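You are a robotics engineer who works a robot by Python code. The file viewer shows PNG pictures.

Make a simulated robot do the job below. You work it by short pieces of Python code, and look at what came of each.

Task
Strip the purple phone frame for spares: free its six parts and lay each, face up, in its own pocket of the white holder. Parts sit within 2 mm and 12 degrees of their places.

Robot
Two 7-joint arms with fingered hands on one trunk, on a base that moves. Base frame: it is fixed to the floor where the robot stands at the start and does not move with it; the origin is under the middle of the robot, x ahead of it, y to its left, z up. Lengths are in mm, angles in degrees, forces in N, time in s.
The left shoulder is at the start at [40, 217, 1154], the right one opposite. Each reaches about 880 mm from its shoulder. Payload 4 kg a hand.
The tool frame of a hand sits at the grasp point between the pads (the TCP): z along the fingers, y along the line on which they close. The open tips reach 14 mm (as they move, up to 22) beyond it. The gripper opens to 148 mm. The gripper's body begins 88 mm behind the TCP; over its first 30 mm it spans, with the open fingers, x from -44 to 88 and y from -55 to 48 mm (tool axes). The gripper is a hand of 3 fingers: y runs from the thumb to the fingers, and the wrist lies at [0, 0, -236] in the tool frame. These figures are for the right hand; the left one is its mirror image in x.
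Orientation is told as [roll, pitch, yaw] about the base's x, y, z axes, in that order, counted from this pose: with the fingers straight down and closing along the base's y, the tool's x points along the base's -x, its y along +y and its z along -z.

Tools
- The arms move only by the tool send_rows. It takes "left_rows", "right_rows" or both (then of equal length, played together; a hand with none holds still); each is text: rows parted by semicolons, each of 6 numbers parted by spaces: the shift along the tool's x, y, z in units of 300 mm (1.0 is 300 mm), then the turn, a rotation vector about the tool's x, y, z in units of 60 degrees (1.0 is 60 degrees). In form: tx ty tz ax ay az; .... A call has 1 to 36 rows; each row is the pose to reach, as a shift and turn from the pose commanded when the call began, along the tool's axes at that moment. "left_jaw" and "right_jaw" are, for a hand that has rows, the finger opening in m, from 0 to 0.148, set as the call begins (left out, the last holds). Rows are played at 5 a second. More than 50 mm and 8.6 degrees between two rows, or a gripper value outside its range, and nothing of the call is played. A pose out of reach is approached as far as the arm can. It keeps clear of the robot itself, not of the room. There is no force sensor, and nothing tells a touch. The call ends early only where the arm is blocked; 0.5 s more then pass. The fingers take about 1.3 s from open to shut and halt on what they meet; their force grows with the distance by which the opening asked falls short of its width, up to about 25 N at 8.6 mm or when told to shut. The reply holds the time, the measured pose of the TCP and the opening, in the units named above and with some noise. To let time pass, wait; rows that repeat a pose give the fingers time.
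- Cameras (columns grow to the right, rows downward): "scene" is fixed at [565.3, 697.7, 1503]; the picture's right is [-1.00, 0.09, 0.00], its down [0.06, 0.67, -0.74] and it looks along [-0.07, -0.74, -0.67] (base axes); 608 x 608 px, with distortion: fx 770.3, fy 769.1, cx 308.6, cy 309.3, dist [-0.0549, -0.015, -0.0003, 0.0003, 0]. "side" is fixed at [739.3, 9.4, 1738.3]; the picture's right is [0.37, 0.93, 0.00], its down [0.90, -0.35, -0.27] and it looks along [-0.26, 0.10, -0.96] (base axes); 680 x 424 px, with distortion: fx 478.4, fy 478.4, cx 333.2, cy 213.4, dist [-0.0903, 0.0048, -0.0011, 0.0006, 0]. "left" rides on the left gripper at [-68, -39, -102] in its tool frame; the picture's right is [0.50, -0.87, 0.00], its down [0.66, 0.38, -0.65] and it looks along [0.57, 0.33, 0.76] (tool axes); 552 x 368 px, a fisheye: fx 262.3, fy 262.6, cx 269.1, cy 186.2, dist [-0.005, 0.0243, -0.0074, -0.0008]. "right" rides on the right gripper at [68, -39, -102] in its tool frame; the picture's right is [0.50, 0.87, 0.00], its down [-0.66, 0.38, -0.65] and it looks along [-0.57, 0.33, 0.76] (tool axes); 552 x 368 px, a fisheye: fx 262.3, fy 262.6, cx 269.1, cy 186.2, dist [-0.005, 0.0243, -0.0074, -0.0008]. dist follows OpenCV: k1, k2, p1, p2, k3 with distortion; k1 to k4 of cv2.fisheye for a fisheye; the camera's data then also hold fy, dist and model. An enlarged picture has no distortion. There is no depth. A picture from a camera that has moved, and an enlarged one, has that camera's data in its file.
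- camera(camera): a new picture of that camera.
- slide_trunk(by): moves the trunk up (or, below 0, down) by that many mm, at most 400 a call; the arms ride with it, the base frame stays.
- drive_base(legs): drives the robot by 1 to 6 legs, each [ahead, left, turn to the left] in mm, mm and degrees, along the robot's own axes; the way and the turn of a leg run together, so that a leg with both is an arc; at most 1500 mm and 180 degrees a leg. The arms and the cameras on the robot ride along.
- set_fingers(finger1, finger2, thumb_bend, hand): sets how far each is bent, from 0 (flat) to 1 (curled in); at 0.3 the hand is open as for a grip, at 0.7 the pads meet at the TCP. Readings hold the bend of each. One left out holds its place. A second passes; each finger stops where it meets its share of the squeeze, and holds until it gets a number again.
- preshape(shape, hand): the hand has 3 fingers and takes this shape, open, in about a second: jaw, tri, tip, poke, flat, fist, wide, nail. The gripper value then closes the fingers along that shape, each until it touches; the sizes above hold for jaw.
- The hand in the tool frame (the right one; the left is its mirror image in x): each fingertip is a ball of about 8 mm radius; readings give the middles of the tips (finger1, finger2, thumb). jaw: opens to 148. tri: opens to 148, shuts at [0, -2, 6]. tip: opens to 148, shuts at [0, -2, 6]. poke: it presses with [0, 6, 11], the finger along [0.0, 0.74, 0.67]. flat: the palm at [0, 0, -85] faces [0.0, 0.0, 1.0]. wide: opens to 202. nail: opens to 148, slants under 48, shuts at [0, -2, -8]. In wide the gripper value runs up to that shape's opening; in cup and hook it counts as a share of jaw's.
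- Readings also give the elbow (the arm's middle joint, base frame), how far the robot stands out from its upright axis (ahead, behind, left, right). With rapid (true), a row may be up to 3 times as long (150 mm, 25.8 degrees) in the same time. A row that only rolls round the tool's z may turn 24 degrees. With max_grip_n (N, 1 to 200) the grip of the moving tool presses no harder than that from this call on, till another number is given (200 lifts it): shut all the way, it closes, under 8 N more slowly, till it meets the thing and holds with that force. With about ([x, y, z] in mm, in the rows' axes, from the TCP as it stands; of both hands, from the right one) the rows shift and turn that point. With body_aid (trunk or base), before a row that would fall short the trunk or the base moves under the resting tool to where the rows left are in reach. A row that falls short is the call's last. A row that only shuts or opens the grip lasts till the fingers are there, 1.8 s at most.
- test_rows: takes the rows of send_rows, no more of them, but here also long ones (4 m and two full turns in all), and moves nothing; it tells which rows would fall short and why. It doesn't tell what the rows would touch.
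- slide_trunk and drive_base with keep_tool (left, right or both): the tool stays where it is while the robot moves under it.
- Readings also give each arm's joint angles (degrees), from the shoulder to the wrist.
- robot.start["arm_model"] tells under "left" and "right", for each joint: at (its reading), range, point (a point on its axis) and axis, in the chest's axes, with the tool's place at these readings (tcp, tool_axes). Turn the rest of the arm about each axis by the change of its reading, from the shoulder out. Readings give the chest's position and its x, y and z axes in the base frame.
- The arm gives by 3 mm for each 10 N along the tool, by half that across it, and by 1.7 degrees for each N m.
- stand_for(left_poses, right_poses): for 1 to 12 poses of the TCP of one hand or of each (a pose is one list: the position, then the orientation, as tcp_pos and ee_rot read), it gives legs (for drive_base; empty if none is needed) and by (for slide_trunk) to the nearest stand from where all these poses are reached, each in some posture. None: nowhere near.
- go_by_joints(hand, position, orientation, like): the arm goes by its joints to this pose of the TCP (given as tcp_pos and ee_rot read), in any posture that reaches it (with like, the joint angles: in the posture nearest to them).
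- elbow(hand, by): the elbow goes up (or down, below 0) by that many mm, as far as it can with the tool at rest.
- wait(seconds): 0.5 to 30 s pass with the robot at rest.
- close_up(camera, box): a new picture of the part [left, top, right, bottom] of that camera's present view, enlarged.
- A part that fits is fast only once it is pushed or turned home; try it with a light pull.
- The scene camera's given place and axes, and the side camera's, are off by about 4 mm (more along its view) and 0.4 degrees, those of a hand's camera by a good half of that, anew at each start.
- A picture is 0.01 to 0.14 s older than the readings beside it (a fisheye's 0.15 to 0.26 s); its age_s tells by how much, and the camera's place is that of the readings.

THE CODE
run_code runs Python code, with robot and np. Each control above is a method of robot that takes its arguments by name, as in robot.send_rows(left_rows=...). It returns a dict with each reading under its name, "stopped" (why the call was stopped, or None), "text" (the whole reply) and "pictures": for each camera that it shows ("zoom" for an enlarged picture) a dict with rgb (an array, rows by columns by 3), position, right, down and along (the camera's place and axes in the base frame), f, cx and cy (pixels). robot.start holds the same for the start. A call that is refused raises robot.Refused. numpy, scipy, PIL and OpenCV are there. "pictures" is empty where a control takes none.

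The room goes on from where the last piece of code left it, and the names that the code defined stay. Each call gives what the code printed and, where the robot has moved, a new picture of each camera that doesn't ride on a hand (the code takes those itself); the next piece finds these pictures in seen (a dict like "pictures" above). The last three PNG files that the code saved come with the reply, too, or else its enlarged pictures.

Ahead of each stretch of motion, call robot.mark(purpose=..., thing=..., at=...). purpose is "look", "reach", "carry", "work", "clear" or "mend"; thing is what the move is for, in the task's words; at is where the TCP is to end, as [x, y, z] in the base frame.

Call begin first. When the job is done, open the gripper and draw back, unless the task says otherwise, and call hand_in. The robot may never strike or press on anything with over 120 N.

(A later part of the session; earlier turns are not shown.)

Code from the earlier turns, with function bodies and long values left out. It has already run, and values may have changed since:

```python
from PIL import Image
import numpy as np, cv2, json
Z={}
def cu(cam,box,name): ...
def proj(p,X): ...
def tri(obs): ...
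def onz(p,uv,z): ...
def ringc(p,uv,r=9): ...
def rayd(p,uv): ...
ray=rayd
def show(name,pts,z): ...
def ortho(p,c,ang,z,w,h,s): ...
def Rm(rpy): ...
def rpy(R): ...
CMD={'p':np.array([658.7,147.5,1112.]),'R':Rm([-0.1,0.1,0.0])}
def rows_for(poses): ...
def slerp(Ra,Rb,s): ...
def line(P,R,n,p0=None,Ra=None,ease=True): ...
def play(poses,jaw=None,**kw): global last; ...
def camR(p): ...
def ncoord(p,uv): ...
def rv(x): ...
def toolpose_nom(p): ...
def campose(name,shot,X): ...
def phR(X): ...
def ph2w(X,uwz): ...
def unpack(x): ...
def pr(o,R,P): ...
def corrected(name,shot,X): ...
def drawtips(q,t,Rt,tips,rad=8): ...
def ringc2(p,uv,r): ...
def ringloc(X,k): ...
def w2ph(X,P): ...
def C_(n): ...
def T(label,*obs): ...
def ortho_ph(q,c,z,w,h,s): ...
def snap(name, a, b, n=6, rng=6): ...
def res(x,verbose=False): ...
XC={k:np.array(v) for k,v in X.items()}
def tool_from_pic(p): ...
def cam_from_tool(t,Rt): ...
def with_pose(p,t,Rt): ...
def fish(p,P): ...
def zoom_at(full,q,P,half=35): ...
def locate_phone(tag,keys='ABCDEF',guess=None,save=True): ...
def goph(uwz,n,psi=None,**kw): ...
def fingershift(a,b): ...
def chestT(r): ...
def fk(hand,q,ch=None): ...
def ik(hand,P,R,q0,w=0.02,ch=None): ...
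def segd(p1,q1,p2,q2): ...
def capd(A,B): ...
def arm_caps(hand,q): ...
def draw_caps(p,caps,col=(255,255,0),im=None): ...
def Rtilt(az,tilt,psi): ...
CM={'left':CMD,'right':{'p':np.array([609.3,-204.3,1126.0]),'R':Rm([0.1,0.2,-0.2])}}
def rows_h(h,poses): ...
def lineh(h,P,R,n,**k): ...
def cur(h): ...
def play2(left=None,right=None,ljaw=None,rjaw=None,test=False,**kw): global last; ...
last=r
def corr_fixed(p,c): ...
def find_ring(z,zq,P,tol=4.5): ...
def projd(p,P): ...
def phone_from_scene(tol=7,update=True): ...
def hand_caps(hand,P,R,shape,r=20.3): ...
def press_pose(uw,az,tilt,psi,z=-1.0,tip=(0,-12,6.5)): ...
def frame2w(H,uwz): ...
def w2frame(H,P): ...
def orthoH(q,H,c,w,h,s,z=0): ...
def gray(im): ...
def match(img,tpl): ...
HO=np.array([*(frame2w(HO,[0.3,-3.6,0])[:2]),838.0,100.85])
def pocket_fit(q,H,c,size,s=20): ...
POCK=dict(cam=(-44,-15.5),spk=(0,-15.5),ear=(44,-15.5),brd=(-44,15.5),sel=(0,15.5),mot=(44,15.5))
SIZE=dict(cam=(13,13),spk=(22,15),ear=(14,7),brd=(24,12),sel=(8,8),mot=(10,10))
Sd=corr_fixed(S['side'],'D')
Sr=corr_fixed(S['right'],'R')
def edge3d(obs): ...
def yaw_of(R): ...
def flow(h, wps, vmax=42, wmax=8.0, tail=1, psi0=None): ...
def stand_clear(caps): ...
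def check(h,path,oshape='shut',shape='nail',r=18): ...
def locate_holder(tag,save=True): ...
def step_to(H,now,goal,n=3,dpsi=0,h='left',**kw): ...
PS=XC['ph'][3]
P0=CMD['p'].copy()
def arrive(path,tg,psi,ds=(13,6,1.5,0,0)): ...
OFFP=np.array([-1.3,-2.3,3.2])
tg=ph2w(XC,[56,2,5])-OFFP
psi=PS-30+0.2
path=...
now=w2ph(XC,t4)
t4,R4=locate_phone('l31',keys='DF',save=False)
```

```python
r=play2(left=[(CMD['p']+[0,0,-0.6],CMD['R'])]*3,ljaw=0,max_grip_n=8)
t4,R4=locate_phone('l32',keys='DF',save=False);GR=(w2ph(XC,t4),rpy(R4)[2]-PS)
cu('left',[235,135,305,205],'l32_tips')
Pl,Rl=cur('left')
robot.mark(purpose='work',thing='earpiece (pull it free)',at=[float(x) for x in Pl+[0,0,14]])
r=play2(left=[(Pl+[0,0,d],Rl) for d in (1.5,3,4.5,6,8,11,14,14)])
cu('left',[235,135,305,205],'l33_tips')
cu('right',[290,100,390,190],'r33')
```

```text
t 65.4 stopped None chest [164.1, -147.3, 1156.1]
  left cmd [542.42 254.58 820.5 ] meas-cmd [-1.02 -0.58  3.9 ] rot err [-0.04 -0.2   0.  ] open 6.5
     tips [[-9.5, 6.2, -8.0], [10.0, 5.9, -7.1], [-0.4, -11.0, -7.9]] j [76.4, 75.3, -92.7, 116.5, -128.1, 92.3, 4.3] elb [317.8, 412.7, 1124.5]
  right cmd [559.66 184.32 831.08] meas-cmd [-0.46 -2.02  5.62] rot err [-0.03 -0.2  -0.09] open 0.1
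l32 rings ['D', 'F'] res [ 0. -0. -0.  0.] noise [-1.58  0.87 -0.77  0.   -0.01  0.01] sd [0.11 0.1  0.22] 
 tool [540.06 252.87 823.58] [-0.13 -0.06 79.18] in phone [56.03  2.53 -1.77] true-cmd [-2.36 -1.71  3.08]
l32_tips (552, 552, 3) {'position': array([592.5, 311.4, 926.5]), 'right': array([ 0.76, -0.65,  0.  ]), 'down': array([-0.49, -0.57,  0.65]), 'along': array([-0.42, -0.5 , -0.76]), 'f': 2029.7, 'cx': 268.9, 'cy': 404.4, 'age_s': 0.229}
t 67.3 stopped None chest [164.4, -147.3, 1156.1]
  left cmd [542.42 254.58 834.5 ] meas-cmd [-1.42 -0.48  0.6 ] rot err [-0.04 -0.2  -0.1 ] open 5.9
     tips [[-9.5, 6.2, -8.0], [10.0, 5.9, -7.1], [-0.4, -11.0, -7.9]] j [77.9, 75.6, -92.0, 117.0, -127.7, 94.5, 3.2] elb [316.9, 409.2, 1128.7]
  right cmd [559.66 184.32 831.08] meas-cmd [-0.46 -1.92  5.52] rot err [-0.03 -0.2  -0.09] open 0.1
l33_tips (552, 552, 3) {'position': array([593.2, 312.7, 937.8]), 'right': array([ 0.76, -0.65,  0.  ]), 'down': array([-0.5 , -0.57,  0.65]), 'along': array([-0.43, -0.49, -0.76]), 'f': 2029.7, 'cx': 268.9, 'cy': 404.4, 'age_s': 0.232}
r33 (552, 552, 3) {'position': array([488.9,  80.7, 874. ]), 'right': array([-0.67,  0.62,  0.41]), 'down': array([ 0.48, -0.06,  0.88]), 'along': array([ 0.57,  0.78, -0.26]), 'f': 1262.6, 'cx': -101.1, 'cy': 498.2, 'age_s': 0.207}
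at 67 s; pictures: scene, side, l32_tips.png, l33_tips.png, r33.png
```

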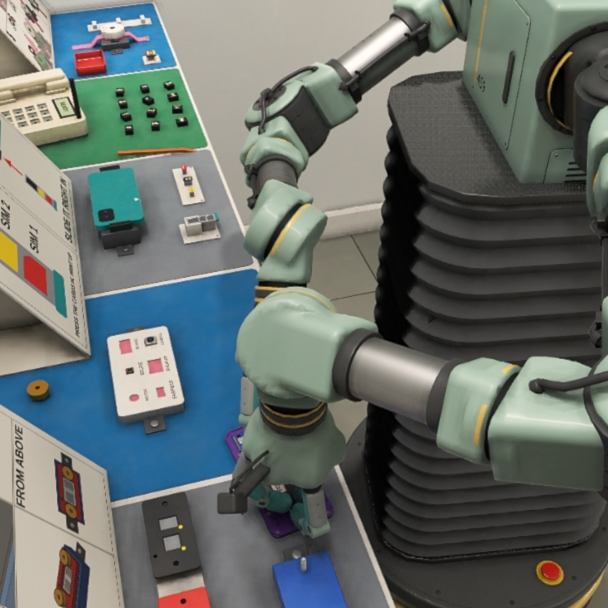

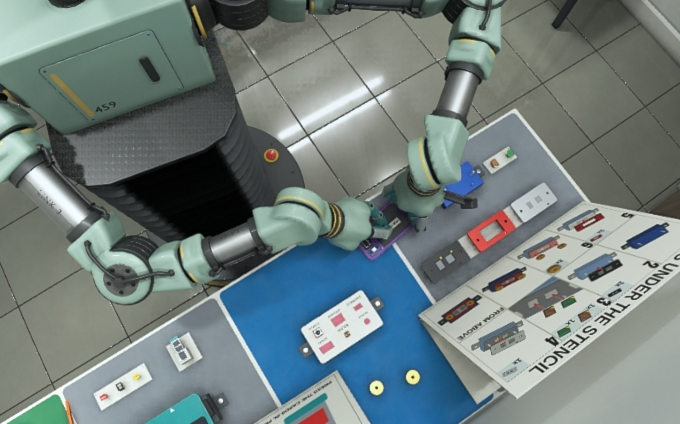

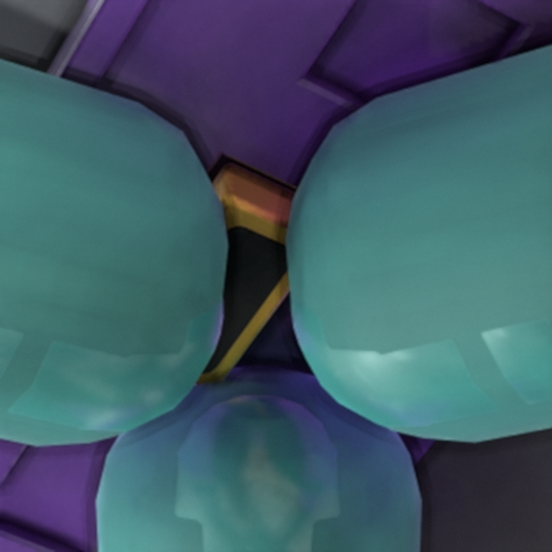

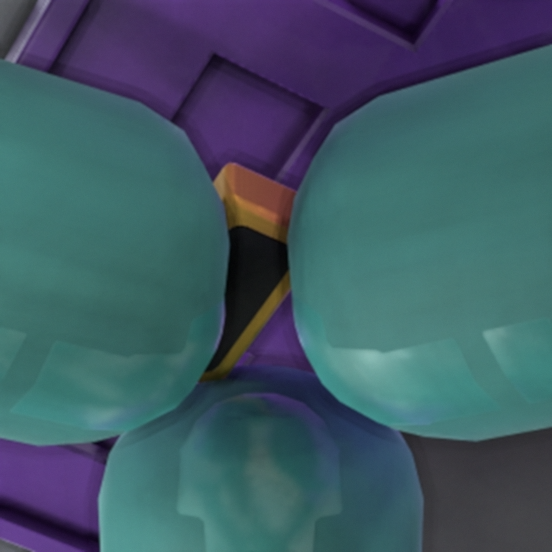

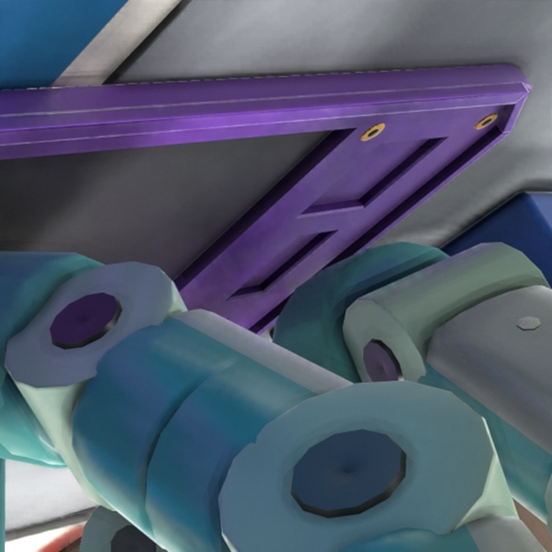

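```python
goal=np.array([44+0.53,-15.5+2.47]);psi=HO[3]+GR[1]+90
OFFH=np.array([-1.3,-2.4,3.3])
tg=frame2w(HO,[*goal,4.5])-OFFH
path=arrive(flow('left',[(CMD['p']+[14,2,24],84),([635,255,880],104),([692,175,884],132),(tg+[0,0,14],psi)],tail=0),tg,psi)
check('left',path,r=12);play2(left=path,test=True)
```

```text
17 rows; other hand [23, 32, 19, 26, 43, 61, 54, 43, 34, 35, 32, 35, 28, 25, 23, 23, 23] 
 stands [126, 118, 93, 70, 53, 41, 35, 37, 43, 49, 56, 64, 67, 64, 63, 62, 62] ik 0 q [  73.   40.  -79.   92. -138.  111.   86.]
every row is in reach
left fingertips at the last pose, as now bent (base frame): [[675.0, 81.0, 849.0], [694.0, 75.0, 849.0], [690.0, 94.0, 849.0]]
at 67 s; pictures: scene, side
```

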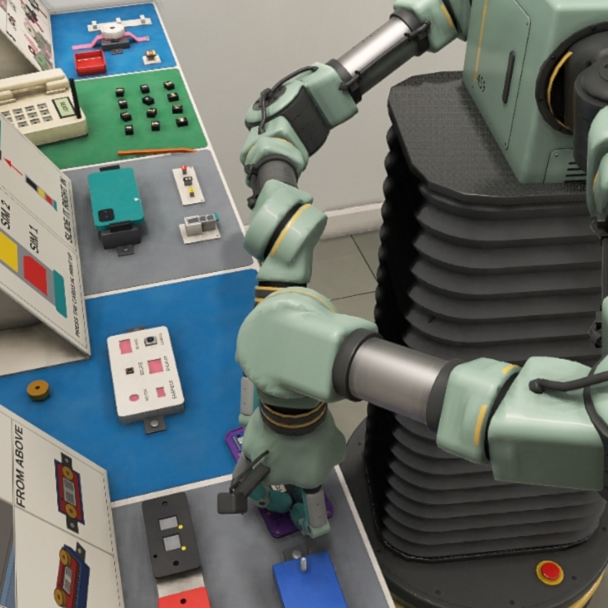

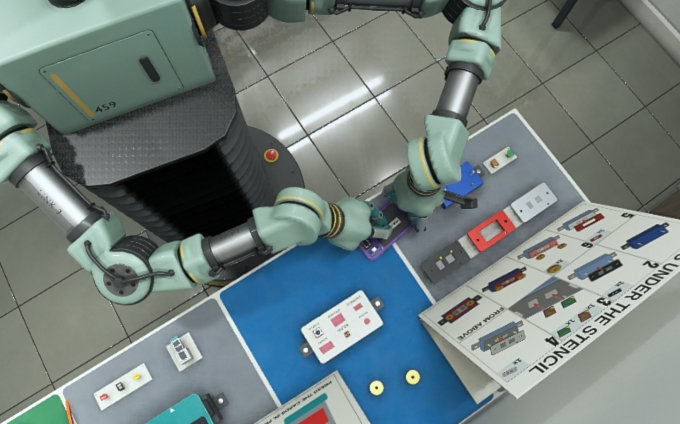

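```python
robot.mark(purpose='carry',thing='earpiece',at=[float(x) for x in frame2w(HO,[*goal,0])])
r=play2(left=path)
th,Rh=locate_holder('l34')
cu('left',[235,135,305,205],'l34_tips')
cu('scene',[125,350,195,420],'s34')
```

```text
t 71.2 stopped None chest [164.2, -149.1, 1153.7]
  left cmd [687.42  85.15 839.2 ] meas-cmd [-1.32 -1.55  1.3 ] rot err [-0.06  0.13  0.07] open 5.9
     tips [[-9.5, 6.2, -8.0], [10.0, 5.9, -7.1], [-0.4, -11.0, -7.9]] j [75.2, 40.9, -80.5, 93.5, -136.8, 110.1, 87.2] elb [487.6, 280.5, 1080.3]
  right cmd [559.66 184.32 831.08] meas-cmd [-0.36 -2.02  5.42] rot err [-0.03 -0.2  -0.09] open 0.1
l34 ['camL', 'camR', 'spkL', 'spkR', 'brdL', 'brdR'] rms 0.017 noise [-1.24 -2.03  0.53 -0.    0.04  0.07] sd [0.1  0.21 0.26] 
 tool [685.02  82.59 841.06] [  0.15  -0.17 160.93] in holder [ 44.58 -14.14   3.06] dpsi 59.98 true-cmd [-2.4  -2.56  1.86]
l34_tips (552, 552, 3) {'position': array([635.1, 143.9, 942.6]), 'right': array([ 0.75,  0.66, -0.  ]), 'down': array([ 0.5 , -0.57,  0.65]), 'along': array([ 0.43, -0.49, -0.76]), 'f': 2029.7, 'cx': 268.9, 'cy': 404.4, 'age_s': 0.222}
s34 (608, 608, 3) {'position': array([ 565.3,  697.7, 1503. ]), 'right': array([-1.  ,  0.09,  0.  ]), 'down': array([ 0.06,  0.67, -0.74]), 'along': array([-0.07, -0.74, -0.67]), 'f': 6624.4, 'cx': 1586.5, 'cy': -350.7, 'age_s': 0.105}
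at 71 s; pictures: scene, side, l34.png, l34_tips.png, s34.png
```

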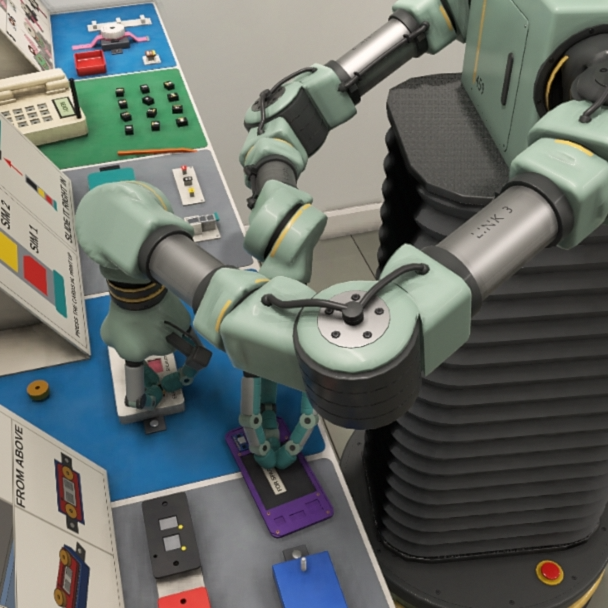

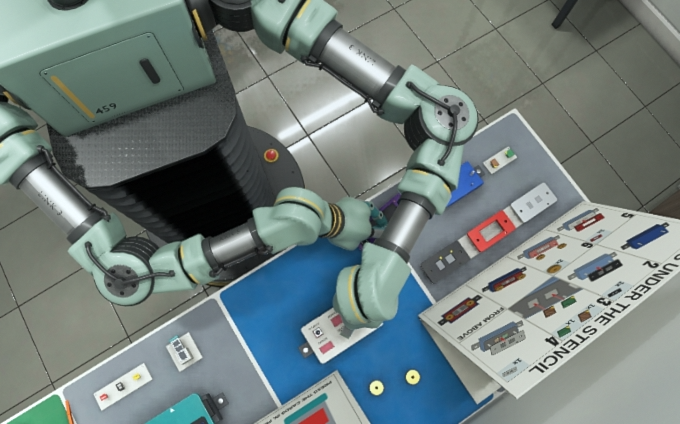

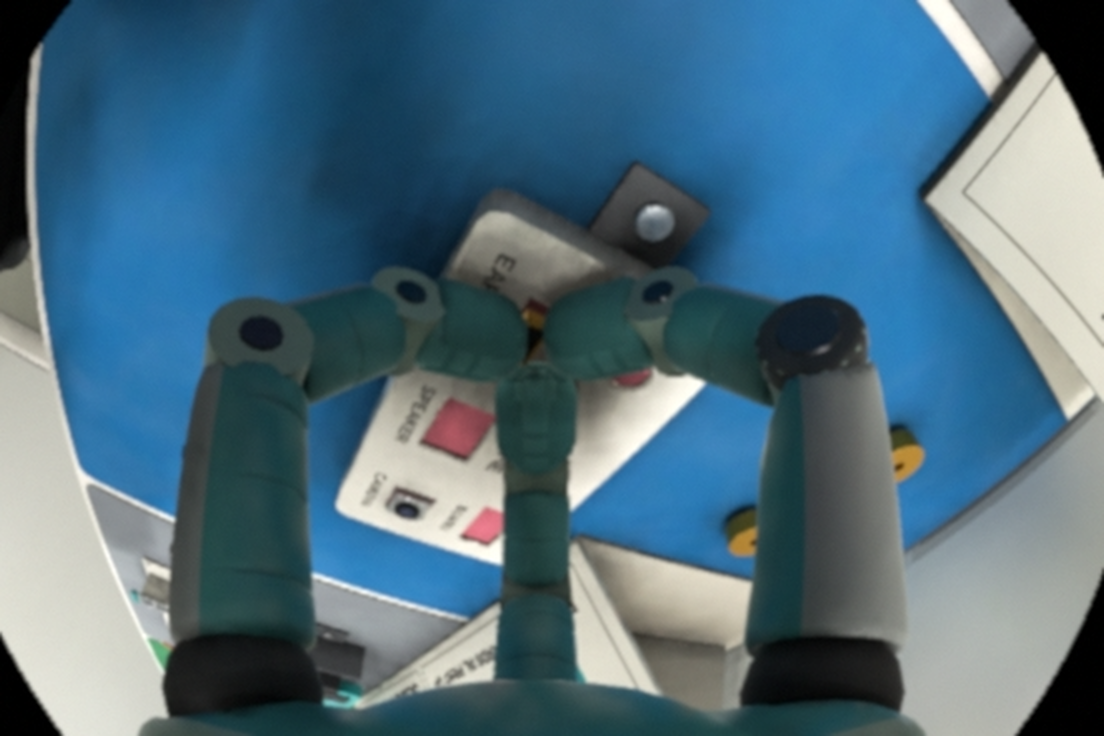

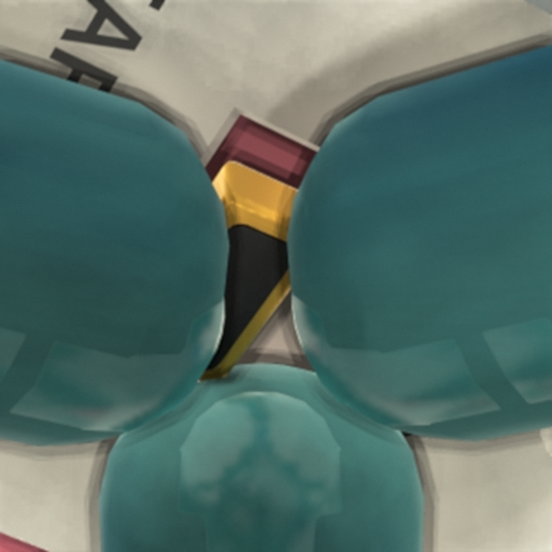

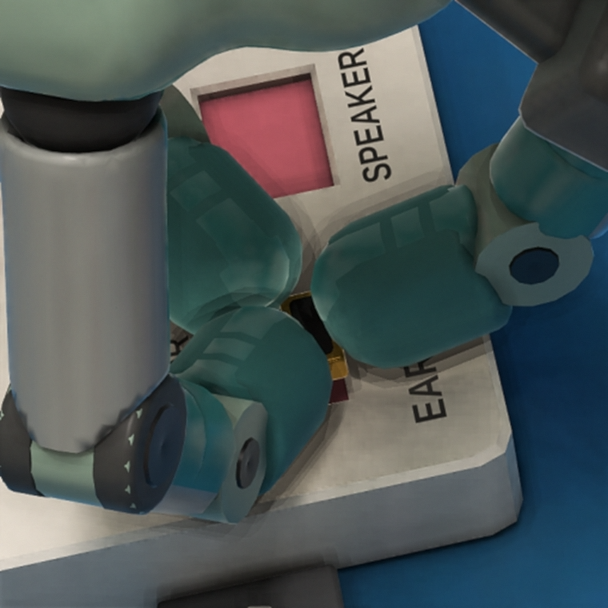

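```python
def overlay_pocket(name,t,Rt,k,extra=None):
    z=Z[name];zq=with_pose(z,t,Rt);im=z['rgb'].copy();u,w=POCK[k];a,b=np.array(SIZE[k])/2+1.3
    if k=='mot': th_=np.linspace(0,2*np.pi,50);pts=np.stack([u+a*np.cos(th_),w+a*np.sin(th_),0*th_],1)
    else: pts=np.array([[u-a,w-b,0],[u+a,w-b,0],[u+a,w+b,0],[u-a,w+b,0]])
    cv2.polylines(im,[np.round(proj(zq,frame2w(HO,pts))*16).astype(np.int32)],True,(0,255,0),1,cv2.LINE_AA,4)
    Image.fromarray(im).save(name+'.png')
overlay_pocket('l34_tips',th,Rh,'ear')
r=step_to(HO,[44.58,-14.14,3.0],[*goal,1.2],3)
th,Rh=locate_holder('l35',save=False)
cu('left',[235,135,305,205],'l35_tips');overlay_pocket('l35_tips',th,Rh,'ear')
```

```text
t 72.0 stopped None chest [164.2, -149.1, 1153.7]
  left cmd [688.52  85.31 837.4 ] meas-cmd [-1.82 -1.81  2.2 ] rot err [-0.03  0.22  0.07] open 5.9
     tips [[-9.5, 6.2, -8.0], [10.0, 5.9, -7.1], [-0.4, -11.0, -7.9]] j [75.0, 40.7, -80.5, 93.2, -136.8, 109.8, 87.0] elb [486.4, 283.6, 1078.9]
  right cmd [559.66 184.32 831.08] meas-cmd [-0.36 -2.02  5.42] rot err [-0.03 -0.2  -0.09] open 0.1
l35 ['camL', 'camR', 'spkL', 'spkR', 'brdL', 'brdR'] rms 0.013 noise [-2.42 -0.11  1.7   0.01  0.02  0.08] sd [0.1  0.21 0.26] 
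 tool [685.55  82.83 839.93] [  0.16  -0.18 160.91] in holder [ 44.72 -13.58   1.93] dpsi 59.97 true-cmd [-2.97 -2.48  2.53]
l35_tips (552, 552, 3) {'position': array([636.9, 142.3, 940.3]), 'right': array([ 0.75,  0.66, -0.  ]), 'down': array([ 0.5 , -0.57,  0.65]), 'along': array([ 0.43, -0.49, -0.76]), 'f': 2029.7, 'cx': 268.9, 'cy': 404.4, 'age_s': 0.223}
at 72 s; pictures: scene, side, l34_tips.png, l35_tips.png
```

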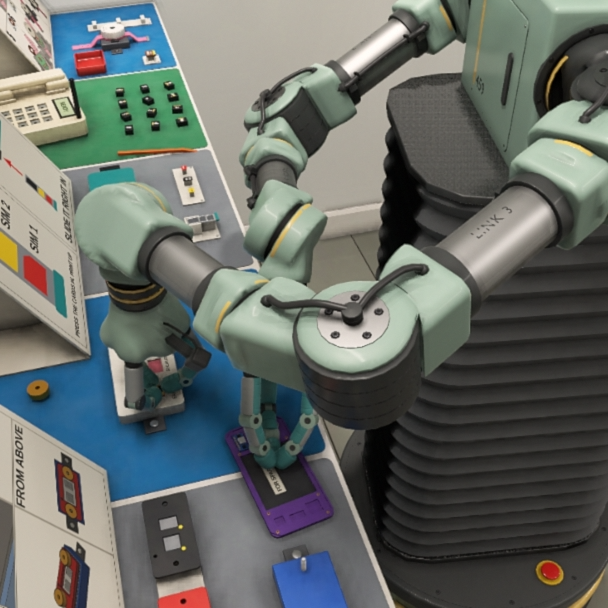

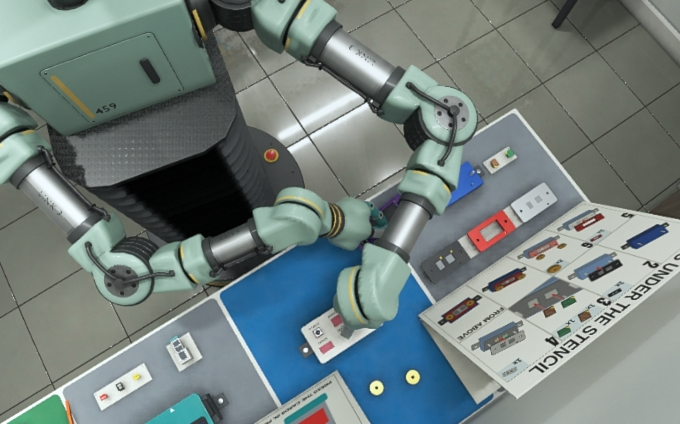

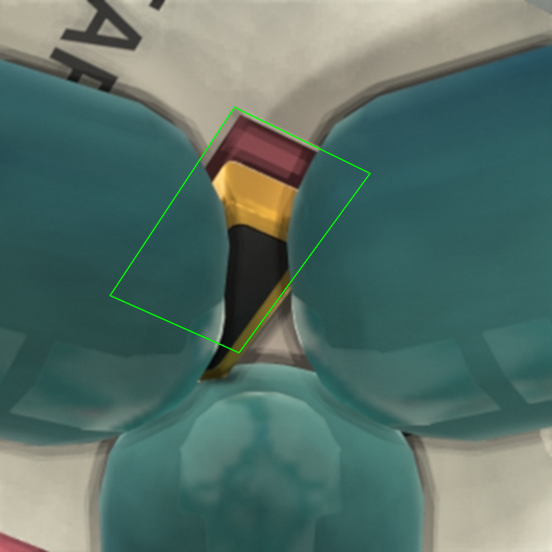

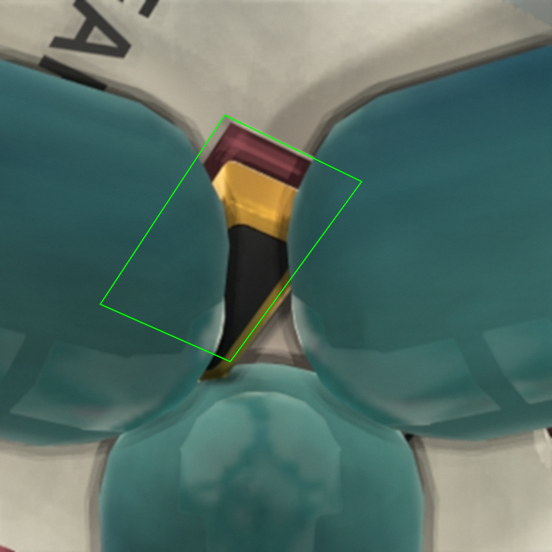

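```python
r=step_to(HO,[44.7,-13.45,1.7],[*goal,-1.5],3)
th,Rh=locate_holder('l36',save=False)
cu('left',[235,135,305,205],'l36_tips');overlay_pocket('l36_tips',th,Rh,'ear')
```

```text
t 72.8 stopped None chest [164.1, -149.1, 1153.7]
  left cmd [688.96  85.22 834.2 ] meas-cmd [-1.76 -1.92  1.7 ] rot err [-0.06  0.13  0.07] open 5.9
     tips [[-9.5, 6.2, -8.0], [10.0, 5.9, -7.1], [-0.4, -11.0, -7.9]] j [74.7, 40.5, -80.5, 92.8, -136.9, 109.5, 87.1] elb [486.1, 279.2, 1078.9]
  right cmd [559.66 184.32 831.08] meas-cmd [-0.36 -2.02  5.42] rot err [-0.03 -0.2  -0.09] open 0.1
l36 ['camL', 'camR', 'spkL', 'spkR', 'brdL', 'brdR'] rms 0.013 noise [-1.68  0.44  0.52 -0.09  0.03  0.09] sd [0.09 0.21 0.25] 
 tool [686.72  82.53 836.74] [  0.21  -0.13 160.99] in holder [ 44.2  -12.48  -1.26] dpsi 60.04 true-cmd [-2.24 -2.7   2.54]
l36_tips (552, 552, 3) {'position': array([637.2, 141.3, 938.3]), 'right': array([ 0.75,  0.66, -0.  ]), 'down': array([ 0.5 , -0.57,  0.65]), 'along': array([ 0.43, -0.49, -0.76]), 'f': 2029.7, 'cx': 268.9, 'cy': 404.4, 'age_s': 0.224}
at 73 s; pictures: scene, side, l36_tips.png
```

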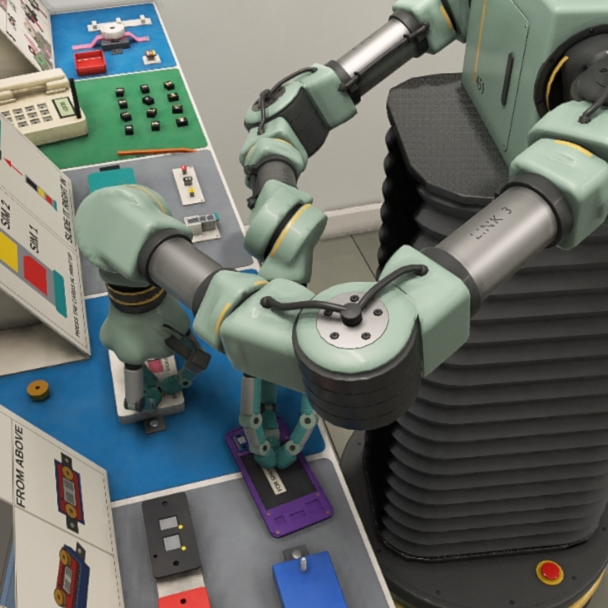

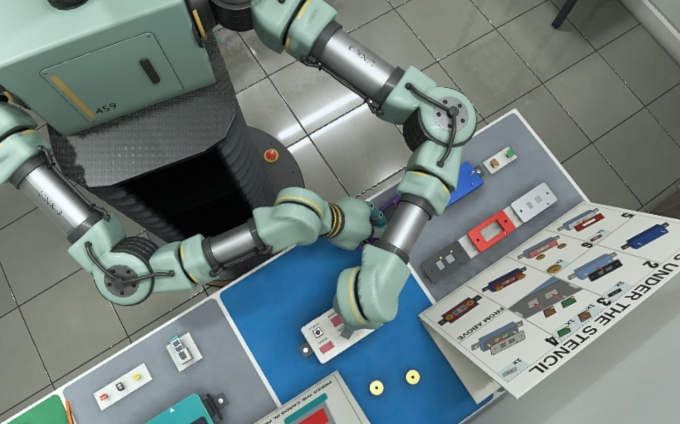

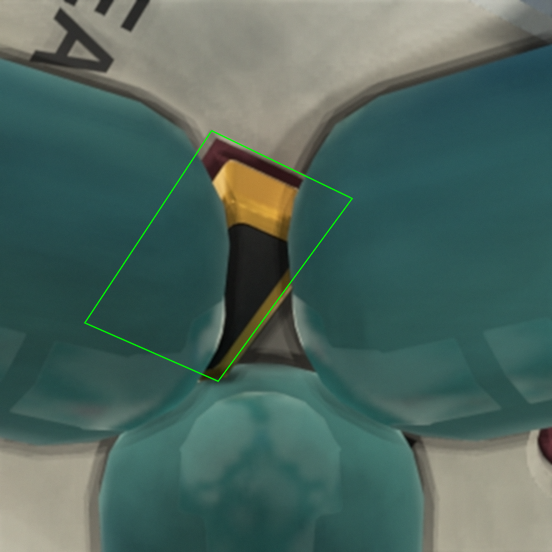

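```python
def height_at(zq,uv,H,uw):
    o,d=ray(zq,uv);P=frame2w(H,[*uw,0]);s=((P-o)[:2]@d[:2])/(d[:2]@d[:2]);Q=o+d*s
    return w2frame(H,Q)
zq=with_pose(Z['l36_tips'],th,Rh)
print('earpiece bottom corner',height_at(zq,(231,161),HO,(43.67+6.85,-14.95-3.35)))
print('black print corner',height_at(zq,(232,227),HO,(43.67+5.3,-14.95-2.0)))
q=corr_fixed(Z['s30'],'S')
print('camera lens',w2frame(HO,onz(q,(394,76),838+4.4)),'selfie ring',w2frame(HO,onz(q,(214,346),838+1.7)))
# plan for the other end: base moved by (30,130)
c0,Rc0=chestT(last);CH2=(c0+[30,130,0],Rc0)
def arm_caps2(hand,q,ch):
    T,R,p=fk(hand,q,ch);return [(p[1],p[3],55),(p[3],p[5],48)]
Rposes=[('spk +u f?',ph2w(XC,[-62,-1,0]),PS-30),('spk',ph2w(XC,[-62,-1,0]),PS-150),('spk',ph2w(XC,[-62,-1,0]),PS+90),('spk-u',ph2w(XC,[-55,-1,0]),PS-90),('spk-u',ph2w(XC,[-55,-1,0]),PS+30),
 ('brd-w',ph2w(XC,[-54.5,20,0]),PS-60),('brd-w',ph2w(XC,[-54.5,20,0]),PS+60),
 ('Hspk',frame2w(HO,[0,-15.5,0]),101),('Hspk',frame2w(HO,[0,-15.5,0]),41),('Hspk',frame2w(HO,[0,-15.5,0]),-19),('Hmot',frame2w(HO,[44,15.5,0]),41),('Hbrd',frame2w(HO,[-44,15.5,0]),41),('Hbrd',frame2w(HO,[-44,15.5,0]),-19)]
RC=[]
for nm,P,psi in Rposes:
    q,e=ik('right',P,Rm([0,0,psi]),np.array([80,35,-90,90,-125,100,80-psi]),ch=CH2)
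    H=hand_caps('right',P,Rm([0,0,psi]),'nail',18);RC.append(H+arm_caps2('right',q,CH2));print(nm,round(psi),np.round(q),round(e,1),'stand',round(stand_clear(H)))
for az in (-80,-70,-60,-45):
  for tilt in (40,):
    for roll in (0,-20):
        P,R=press_pose((22,0),az,tilt,az+270+roll,tip=(0,-6.6,6))
        q,e=ik('left',P,R,np.array([70,70,-90,115,-128,70,60]),ch=CH2)
        H=hand_caps('left',P,R,'shut');A=arm_caps2('left',q,CH2)
        print(az,tilt,roll,'ik',round(e,1),np.round(q),'clr',[round(capd(H+A,L)[0]) for L in RC],'cam',H[11][0].round(),'stand',round(stand_clear(H)))
```

```text
earpiece bottom corner [ 50.64 -18.06  -0.59]
black print corner [ 48.96 -16.97   3.3 ]
camera lens [-43.94 -16.41   4.4 ] selfie ring [ 0.02 14.89  1.7 ]
spk +u f? 79 [  72.  -11.  -87.   84. -147.  116.   66.] 0.0 stand 113
spk -41 [  65.  -12.  -77.   83. -164.  130.  172.] 4.9 stand 113
spk 199 [  72.  -11.  -87.   84. -147.  116.  -54.] 0.0 stand 113
spk-u 19 [  72.  -12.  -87.   83. -147.  116.  126.] 0.0 stand 116
spk-u 139 [  72.  -12.  -87.   83. -147.  116.    6.] 0.0 stand 112
brd-w 49 [  73.  -13.  -87.   77. -145.  114.   93.] 0.0 stand 108
brd-w 169 [  73.  -13.  -87.   77. -145.  114.  -27.] 0.0 stand 82
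Hspk 101 [  78.    2.  -86.   76. -138.  110.   27.] 0.0 stand 52
Hspk 41 [  78.    2.  -86.   76. -138.  110.   87.] 0.0 stand 50
Hspk -19 [  78.    2.  -86.   76. -138.  110.  147.] 0.0 stand 52
Hmot 41 [  79.   -8.  -87.   60. -135.  107.   82.] 0.0 stand 42
Hbrd 41 [  79.    5.  -87.   71. -135.  107.   80.] 0.0 stand 21
Hbrd -19 [  79.    5.  -87.   71. -135.  107.  140.] 0.0 stand 2
-80 40 0 ik 0.0 [ 61.  78. -85. 124. -92.  50. 119.] clr [7, 7, 7, 24, 24, 6, 6, 137, 164, 137, 143, 218, 189] cam [457. 308. 899.] stand 139
-80 40 -20 ik 0.0 [ 61.  78. -85. 124. -92.  50.  99.] clr [-3, -3, -3, 25, 25, 10, 10, 135, 165, 135, 141, 218, 188] cam [471. 329. 884.] stand 141
-70 40 0 ik 0.0 [  59.   80.  -85.  129. -102.   43.  139.] clr [8, 8, 8, 27, 27, 10, 10, 141, 167, 141, 147, 221, 192] cam [443. 291. 899.] stand 139
-70 40 -20 ik 0.0 [  60.   80.  -86.  129. -102.   43.  119.] clr [0, 0, 0, 26, 26, 12, 12, 137, 166, 137, 143, 220, 189] cam [453. 314. 884.] stand 145
-60 40 0 ik 0.0 [  55.   81.  -82.  134. -119.   40.  162.] clr [5, 5, 5, 24, 24, 14, 14, 144, 171, 144, 151, 224, 196] cam [432. 272. 899.] stand 139
-60 40 -20 ik 0.0 [  56.   81.  -84.  134. -119.   40.  143.] clr [3, 3, 3, 28, 28, 13, 13, 139, 168, 139, 145, 221, 191] cam [438. 296. 884.] stand 146
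-45 40 0 ik 0.0 [  -1.   68.  -18.  141. -142.   65.  172.] clr [0, 0, 0, 18, 18, 19, 19, 144, 176, 144, 150, 228, 198] cam [423. 240. 899.] stand 140
-45 40 -20 ik 0.1 [  31.   80.  -60.  142. -147.   49.  172.] clr [7, 7, 7, 20, 20, 16, 16, 143, 171, 143, 149, 224, 195] cam [422. 265. 884.] stand 145
at 73 s; pictures: none, as the robot has not moved
```

```python
r=step_to(HO,[44.2,-12.48,-1.3],[44.3,-12.7,-2.6],2)
th,Rh=locate_holder('l37',save=False)
P0=CMD['p'].copy()
robot.mark(purpose='clear',thing='earpiece',at=[float(x) for x in P0+[0,0,12]])
r=play2(left=[cur('left'),(P0+[0,0,2],CMD['R']),(P0+[0,0,12],CMD['R'])],ljaw=15)
cu('left',[215,125,325,225],'l38_tips')
print('leg foot',onz(Sr,(735/2,167/2),0),'pin',tri([(corr_fixed(seen['scene'],'S'),(303,559)),(Sd,(446,186.5))]))
cu('scene',[265,535,355,608],'s_pin');cu('side',[420,155,490,215],'d_pin')
```

```text
t 73.5 stopped None chest [163.8, -149.1, 1153.7]
  left cmd [688.73  85.28 832.9 ] meas-cmd [-1.63 -2.18  2.9 ] rot err [-0.09  0.03  0.07] open 5.9
     tips [[-9.5, 6.2, -8.0], [10.0, 5.9, -7.1], [-0.4, -11.0, -7.9]] j [74.7, 40.5, -80.4, 92.9, -137.0, 109.4, 87.2] elb [488.5, 280.3, 1082.2]
  right cmd [559.66 184.32 831.08] meas-cmd [-0.46 -2.02  5.42] rot err [-0.03 -0.2  -0.09] open 0.1
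l37 ['camL', 'camR', 'spkL', 'spkR', 'brdL', 'brdR'] rms 0.007 noise [-1.72  0.35 -0.32 -0.07  0.04  0.03] sd [0.1  0.21 0.25] 
 tool [686.64  82.3  835.8 ] [  0.19  -0.07 160.94] in holder [ 43.99 -12.6   -2.2 ] dpsi 59.99 true-cmd [-2.09 -2.98  2.9 ]
t 75.3 stopped None chest [164.1, -149.1, 1153.7]
  left cmd [688.73  85.28 844.9 ] meas-cmd [-2.53 -1.98  2.2 ] rot err [-0.03  0.22  0.07] open 14.7
     tips [[-13.6, 7.1, -7.4], [14.2, 7.6, -6.9], [1.0, -15.4, -8.0]] j [75.9, 40.8, -80.5, 93.5, -136.5, 110.7, 86.9] elb [490.5, 279.5, 1089.0]
  right cmd [559.66 184.32 831.08] meas-cmd [-0.36 -2.02  5.42] rot err [-0.03 -0.2  -0.09] open 0.1
l38_tips (552, 552, 3) {'position': array([635.3, 142.5, 949. ]), 'right': array([ 0.75,  0.66, -0.  ]), 'down': array([ 0.5 , -0.57,  0.65]), 'along': array([ 0.43, -0.49, -0.76]), 'f': 1271.1, 'cx': 271.2, 'cy': 333.1, 'age_s': 0.245}
leg foot [468.62 528.33   0.  ] pin (array([537.48, 327.2 , 865.32]), array([2.16, 2.16]))
s_pin (608, 608, 3) {'position': array([ 565.3,  697.7, 1503. ]), 'right': array([-1.  ,  0.09,  0.  ]), 'down': array([ 0.06,  0.67, -0.74]), 'along': array([-0.07, -0.74, -0.67]), 'f': 5158.4, 'cx': 294.7, 'cy': -1467.9, 'age_s': 0.095}
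d_pin (423, 680, 3) {'position': array([ 739.3,    9.4, 1738.3]), 'right': array([0.37, 0.93, 0.  ]), 'down': array([ 0.9 , -0.35, -0.27]), 'along': array([-0.26,  0.1 , -0.96]), 'f': 3338.0, 'cx': -516.5, 'cy': 411.5, 'age_s': 0.097}
at 75 s; pictures: scene, side, l38_tips.png, s_pin.png, d_pin.png
```

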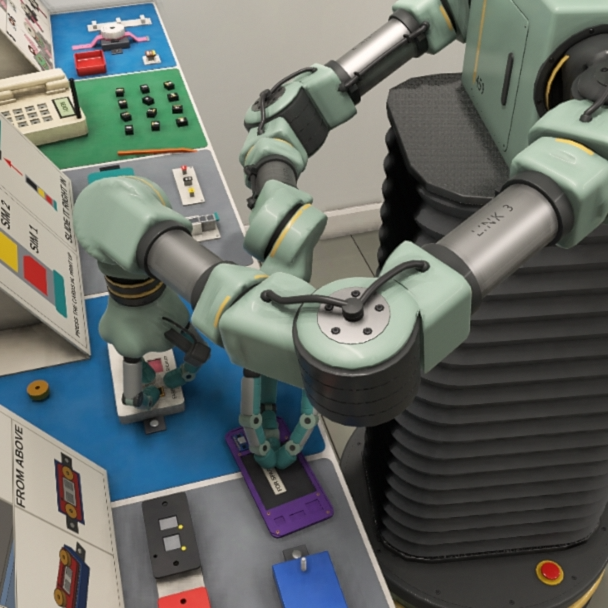

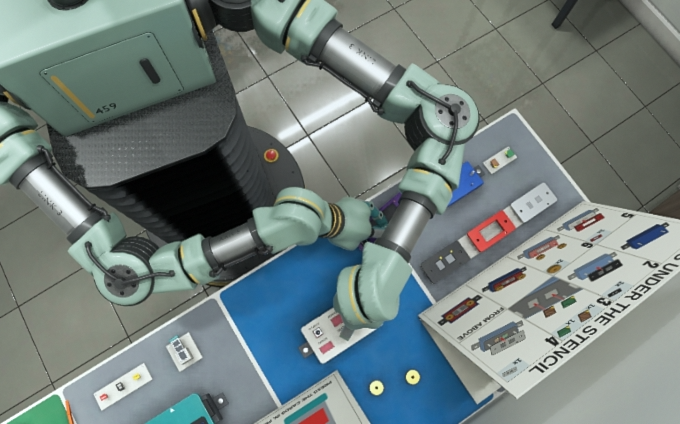

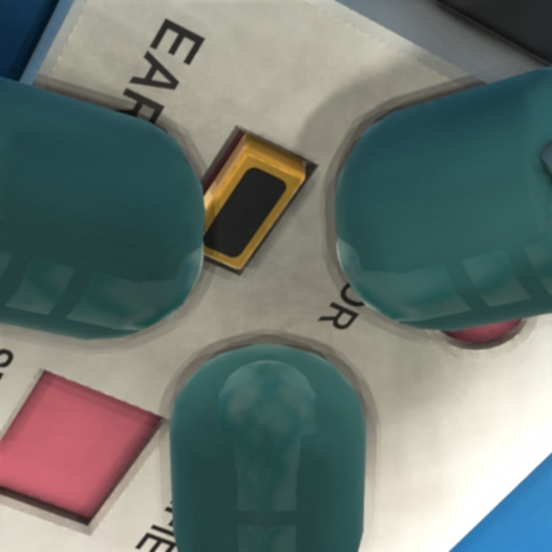

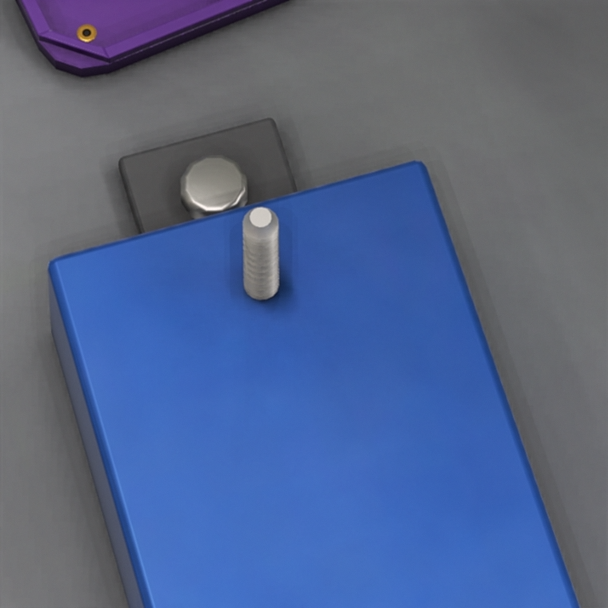

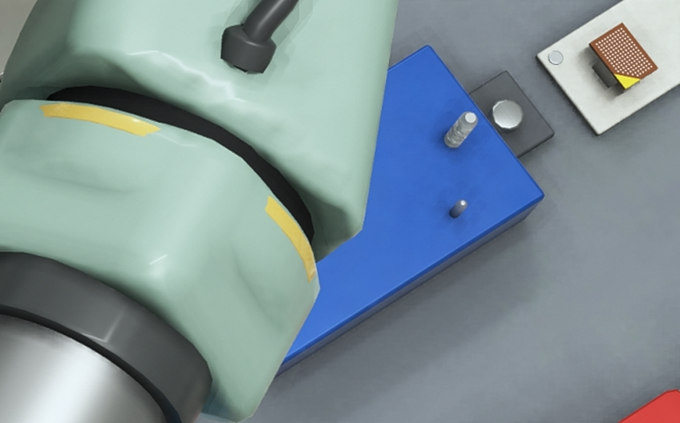

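```python
pin,e=tri([(corr_fixed(Z['s_pin'],'S'),(260,216)),(corr_fixed(Z['d_ph'],'D'),(594,40))]);print(pin,e)
b1=tri([(corr_fixed(Z['s_pin'],'S'),(424,162)),(corr_fixed(Z['d_ph'],'D'),(529,22))])[0];b2=tri([(corr_fixed(Z['s_pin'],'S'),(52,262)),(corr_fixed(Z['d_ph'],'D'),(594,112))])[0];print(b1,b2)
OBS=[(pin,pin-[0,0,25],3),(b1-[0,0,2],b2-[0,0,2],3),(b1+[0,0,-2],b1+[-18,95,-2],3)]
for az in (-80,-70,-62):
    for roll in (0,-10):
      for u in (27,):
        P,R=press_pose((u,0),az,38,az+270+roll,tip=(0,-6.6,6))
        q,e=ik('left',P,R,np.array([70,70,-90,115,-128,70,60]),ch=CH2)
        H=hand_caps('left',P-[0,0,4],R,'shut');A=arm_caps2('left',q,CH2)
        print(az,roll,'ik',round(e,1),np.round(q),'clr',[round(capd(H+A,L)[0]) for L in RC],'obs',capd(H,OBS),'cam',H[11][0].round())
PPL,PRL=press_pose((27,0),-72,38,-72+270-5,tip=(0,-6.6,6))
SH=np.array([30,130,0.])
def bez(pts,Ra,Rb,n,delay=0,rs=(0,1)):
    pts=np.array(pts,float);o=[]
    for i in range(1,n+1):
        s=max(0,(i-delay)/(n-delay));s=0.35*s+0.65*(0.5-0.5*np.cos(np.pi*s));B=pts.copy()
        while len(B)>1: B=B[:-1]*(1-s)+B[1:]*s
        o.append((B[0],slerp(Ra,Rb,float(np.clip((s-rs[0])/(rs[1]-rs[0]),0,1)))))
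    return o
Pl,Rl=cur('left');Pr,Rr=cur('right')
Lend=PPL+[0,10,45]-SH;Rend=np.array([590,85,925.])-SH
lp=bez([Pl,Pl+[5,10,70],[640,170,915],Lend],Rl,PRL,14,rs=(0.15,1))
rp=bez([Pr,Pr+[-3,-10,60],[550,20,930],Rend],Rr,Rm([0,0,55]),12,rs=(0.1,1));rp+=[rp[-1]]*2
ql=np.array(last['left_joint angles']);qr_=np.array(last['right_joint angles'])
for (P1,R1),(P2,R2) in zip(lp,rp):
    ql,e1=ik('left',P1,R1,ql);qr_,e2=ik('right',P2,R2,qr_)
    HL=hand_caps('left',P1,R1,'nail',16);HR=hand_caps('right',P2,R2,'shut')
    low=lambda H:round(min(min(a[2],b[2])-r for a,b,r in H))
    print(P1.round(),P2.round(),round(e1+e2,1),capd(HL+arm_caps('left',ql),HR+arm_caps('right',qr_)),'stand',round(stand_clear(HL)),'low',low(HL),low(HR))
print(np.round(ql),np.round(qr_))
play2(lp,rp,test=True)
```

```text
[538.94 324.58 859.99] [0.08 0.08]
[514.3  306.94 839.86] [567.12 316.8  839.44]
-80 0 ik 0.0 [ 62.  78. -84. 124. -95.  52. 121.] clr [12, 12, 12, 28, 28, 9, 9, 142, 168, 142, 148, 222, 194] obs (11.1, 6, 0) cam [456. 311. 898.]
-80 -10 ik 0.0 [ 62.  78. -85. 124. -95.  52. 111.] clr [7, 7, 7, 28, 28, 10, 10, 140, 167, 140, 146, 221, 192] obs (10.2, 6, 0) cam [462. 322. 891.]
-70 0 ik 0.0 [  60.   80.  -85.  129. -104.   46.  140.] clr [13, 13, 13, 32, 32, 13, 13, 145, 172, 145, 152, 225, 197] obs (12.5, 6, 1) cam [442. 294. 898.]
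-70 -10 ik 0.0 [  60.   80.  -85.  129. -104.   46.  130.] clr [10, 10, 10, 30, 30, 13, 13, 143, 170, 143, 149, 224, 195] obs (12.3, 6, 1) cam [446. 305. 891.]
-62 0 ik 0.0 [  57.   81.  -83.  133. -116.   43.  157.] clr [10, 10, 10, 29, 29, 17, 17, 148, 174, 148, 154, 228, 200] obs (14.3, 6, 2) cam [434. 278. 898.]
-62 -10 ik 0.0 [  57.   81.  -84.  133. -116.   43.  148.] clr [12, 12, 12, 31, 31, 15, 15, 145, 172, 145, 152, 226, 197] obs (13.2, 6, 1) cam [436. 291. 891.]
[689.  86. 852.] [559. 182. 838.] 0.0 (28.4, 11, 0) stand 63 low 850 817
[689.  89. 861.] [559. 177. 849.] 0.0 (29.9, 11, 0) stand 66 low 859 828
[687.  93. 871.] [558. 166. 862.] 0.0 (28.9, 11, 0) stand 70 low 869 841
[683.  99. 882.] [557. 147. 876.] 0.0 (28.7, 0, 9) stand 74 low 879 856
[676. 107. 891.] [556. 121. 890.] 0.0 (28.0, 0, 0) stand 81 low 887 870
[666. 115. 898.] [555.  90. 902.] 0.0 (11.1, 0, 0) stand 90 low 893 883
[651. 123. 903.] [555.  57. 912.] 0.0 (16.3, 0, 0) stand 103 low 896 894
[633. 128. 904.] [555.  25. 919.] 0.0 (40.4, 0, 0) stand 119 low 895 901
[612. 131. 903.] [556.  -2. 923.] 0.0 (65.1, 0, 0) stand 136 low 891 906
[589. 129. 901.] [557. -23. 925.] 0.0 (84.7, 0, 0) stand 152 low 886 908
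[567. 124. 897.] [559. -37. 925.] 0.0 (97.4, 1, 0) stand 168 low 879 909
[546. 117. 893.] [560. -45. 925.] 0.0 (104.3, 1, 0) stand 184 low 873 908
[529. 109. 889.] [560. -45. 925.] 0.0 (100.2, 4, 0) stand 198 low 868 908
[517. 103. 886.] [560. -45. 925.] 0.0 (97.7, 4, 0) stand 208 low 864 908
[  39.   81.  -52.  130. -100.   60.  126.] [  96.   -2.  -96.   95. -116.  101.  100.]
every row is in reach
left fingertips at the last pose, as now bent (base frame): [[502.0, 97.0, 898.0], [529.0, 103.0, 899.0], [512.0, 119.0, 884.0]]
right fingertips at the last pose, as now bent (base frame): [[554.0, -49.0, 919.0], [560.0, -41.0, 919.0], [563.0, -50.0, 921.0]]
at 75 s; pictures: scene, side
```

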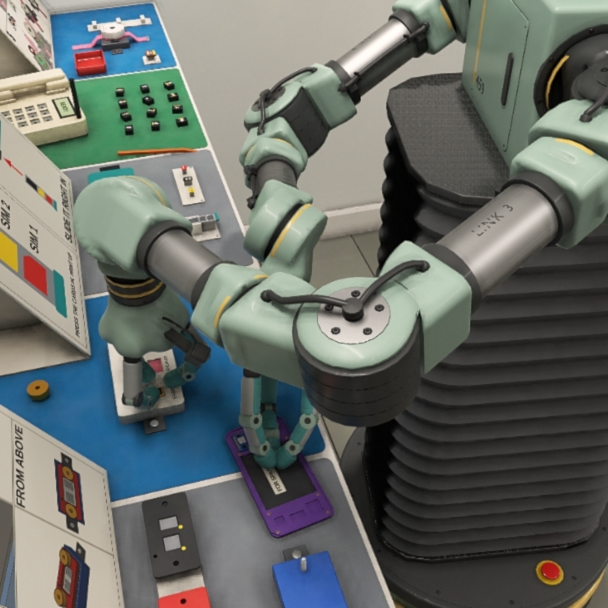

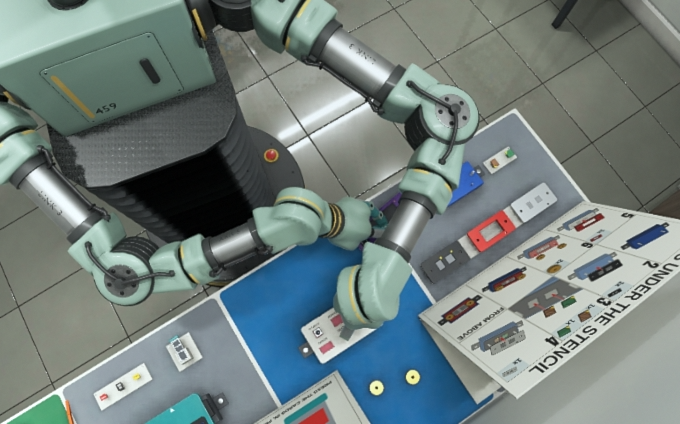

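```python
lp=bez([Pl,Pl+[12,5,70],[690,165,915],Lend],Rl,PRL,14,rs=(0.2,1))
rp=bez([Pr,Pr+[-6,-12,60],[538,20,930],Rend],Rr,Rm([0,0,55]),12,rs=(0.1,1));rp+=[rp[-1]]*2
ql=np.array(last['left_joint angles']);qr_=np.array(last['right_joint angles']);cl=[]
for (P1,R1),(P2,R2) in zip(lp,rp):
    ql,e1=ik('left',P1,R1,ql);qr_,e2=ik('right',P2,R2,qr_)
    cl.append(capd(hand_caps('left',P1,R1,'nail',16)+arm_caps('left',ql),hand_caps('right',P2,R2,'shut')+arm_caps('right',qr_))[0])
print(cl)
assert min(cl)>20
robot.mark(purpose='reach',thing='speaker (right hand) and purple phone frame (left hand)',at=[590,85,925])
r=play2(lp,rp)
assert not r['stopped']
b0=np.array(r['robot x, y, heading'])
r=robot.drive_base(legs=[[30,130,0]]);last=r
b1_=np.array(r['robot x, y, heading']);print(b0,b1_,r['stopped'])
Rz=rv([0,0,b1_[2]-b0[2]])
for h in CM:
    CM[h]['p']=Rz@(CM[h]['p']-np.r_[b0[:2],0])+np.r_[b1_[:2],0];CM[h]['R']=Rz@CM[h]['R']
    print(h,CM[h]['p'],r[h+'_tcp_pos'],rpy(CM[h]['R']),r[h+'_ee_rot'],r[h+'_joint angles'],r[h+'_elbow'])
cu('scene',[105,320,195,410],'s39')
```

```text
[29.4, 32.7, 34.4, 38.8, 44.5, 33.9, 34.9, 47.8, 63.9, 78.5, 91.0, 99.7, 99.6, 97.7]
t 78.8 stopped None chest [163.8, -147.4, 1152.9]
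  left cmd [517.09 103.01 886.13] meas-cmd [-2.29 -0.91  2.37] rot err [-0.1  -0.05 -0.06] open 14.7
     tips [[-13.6, 7.1, -7.4], [13.3, 7.6, -7.9], [1.0, -15.4, -8.0]] j [33.0, 81.0, -44.9, 131.9, -101.5, 61.3, 127.7] elb [261.8, 425.2, 1102.0]
  right cmd [560. -45. 925.] meas-cmd [ 0.6 -1.2  1.5] rot err [ 0.14  0.02 -0.1 ] open 0.1
     tips [[4.9, 3.2, 5.8], [-5.2, 3.2, 7.1], [0.0, -5.7, 5.4]] j [96.4, -1.5, -95.3, 96.6, -115.7, 100.8, 101.4] elb [562.3, -328.4, 1191.7]
[ 159.3 -148.3    0. ] [190.2 -21.   -0.2] None
left [548.87 229.06 886.13] [545.9, 228.9, 888.3] [  37.89    3.08 -166.14] [38.0, 3.1, -166.0] [33.0, 80.9, -44.9, 132.1, -101.7, 61.4, 127.8] [290.6, 554.4, 1100.2]
right [591.26  80.9  925.  ] [589.8, 79.9, 927.2] [ 0.   0.  54.8] [0.1, 0.1, 55.0] [96.5, -1.5, -95.4, 96.7, -115.5, 100.9, 101.4] [591.7, -199.3, 1193.3]
s39 (608, 608, 3) {'position': array([ 565.3,  697.7, 1503. ]), 'right': array([-1.  ,  0.09,  0.  ]), 'down': array([ 0.06,  0.67, -0.74]), 'along': array([-0.07, -0.74, -0.67]), 'f': 5149.0, 'cx': 1368.1, 'cy': -70.9, 'age_s': 0.114}
at 81 s; pictures: scene, side, s39.png
```

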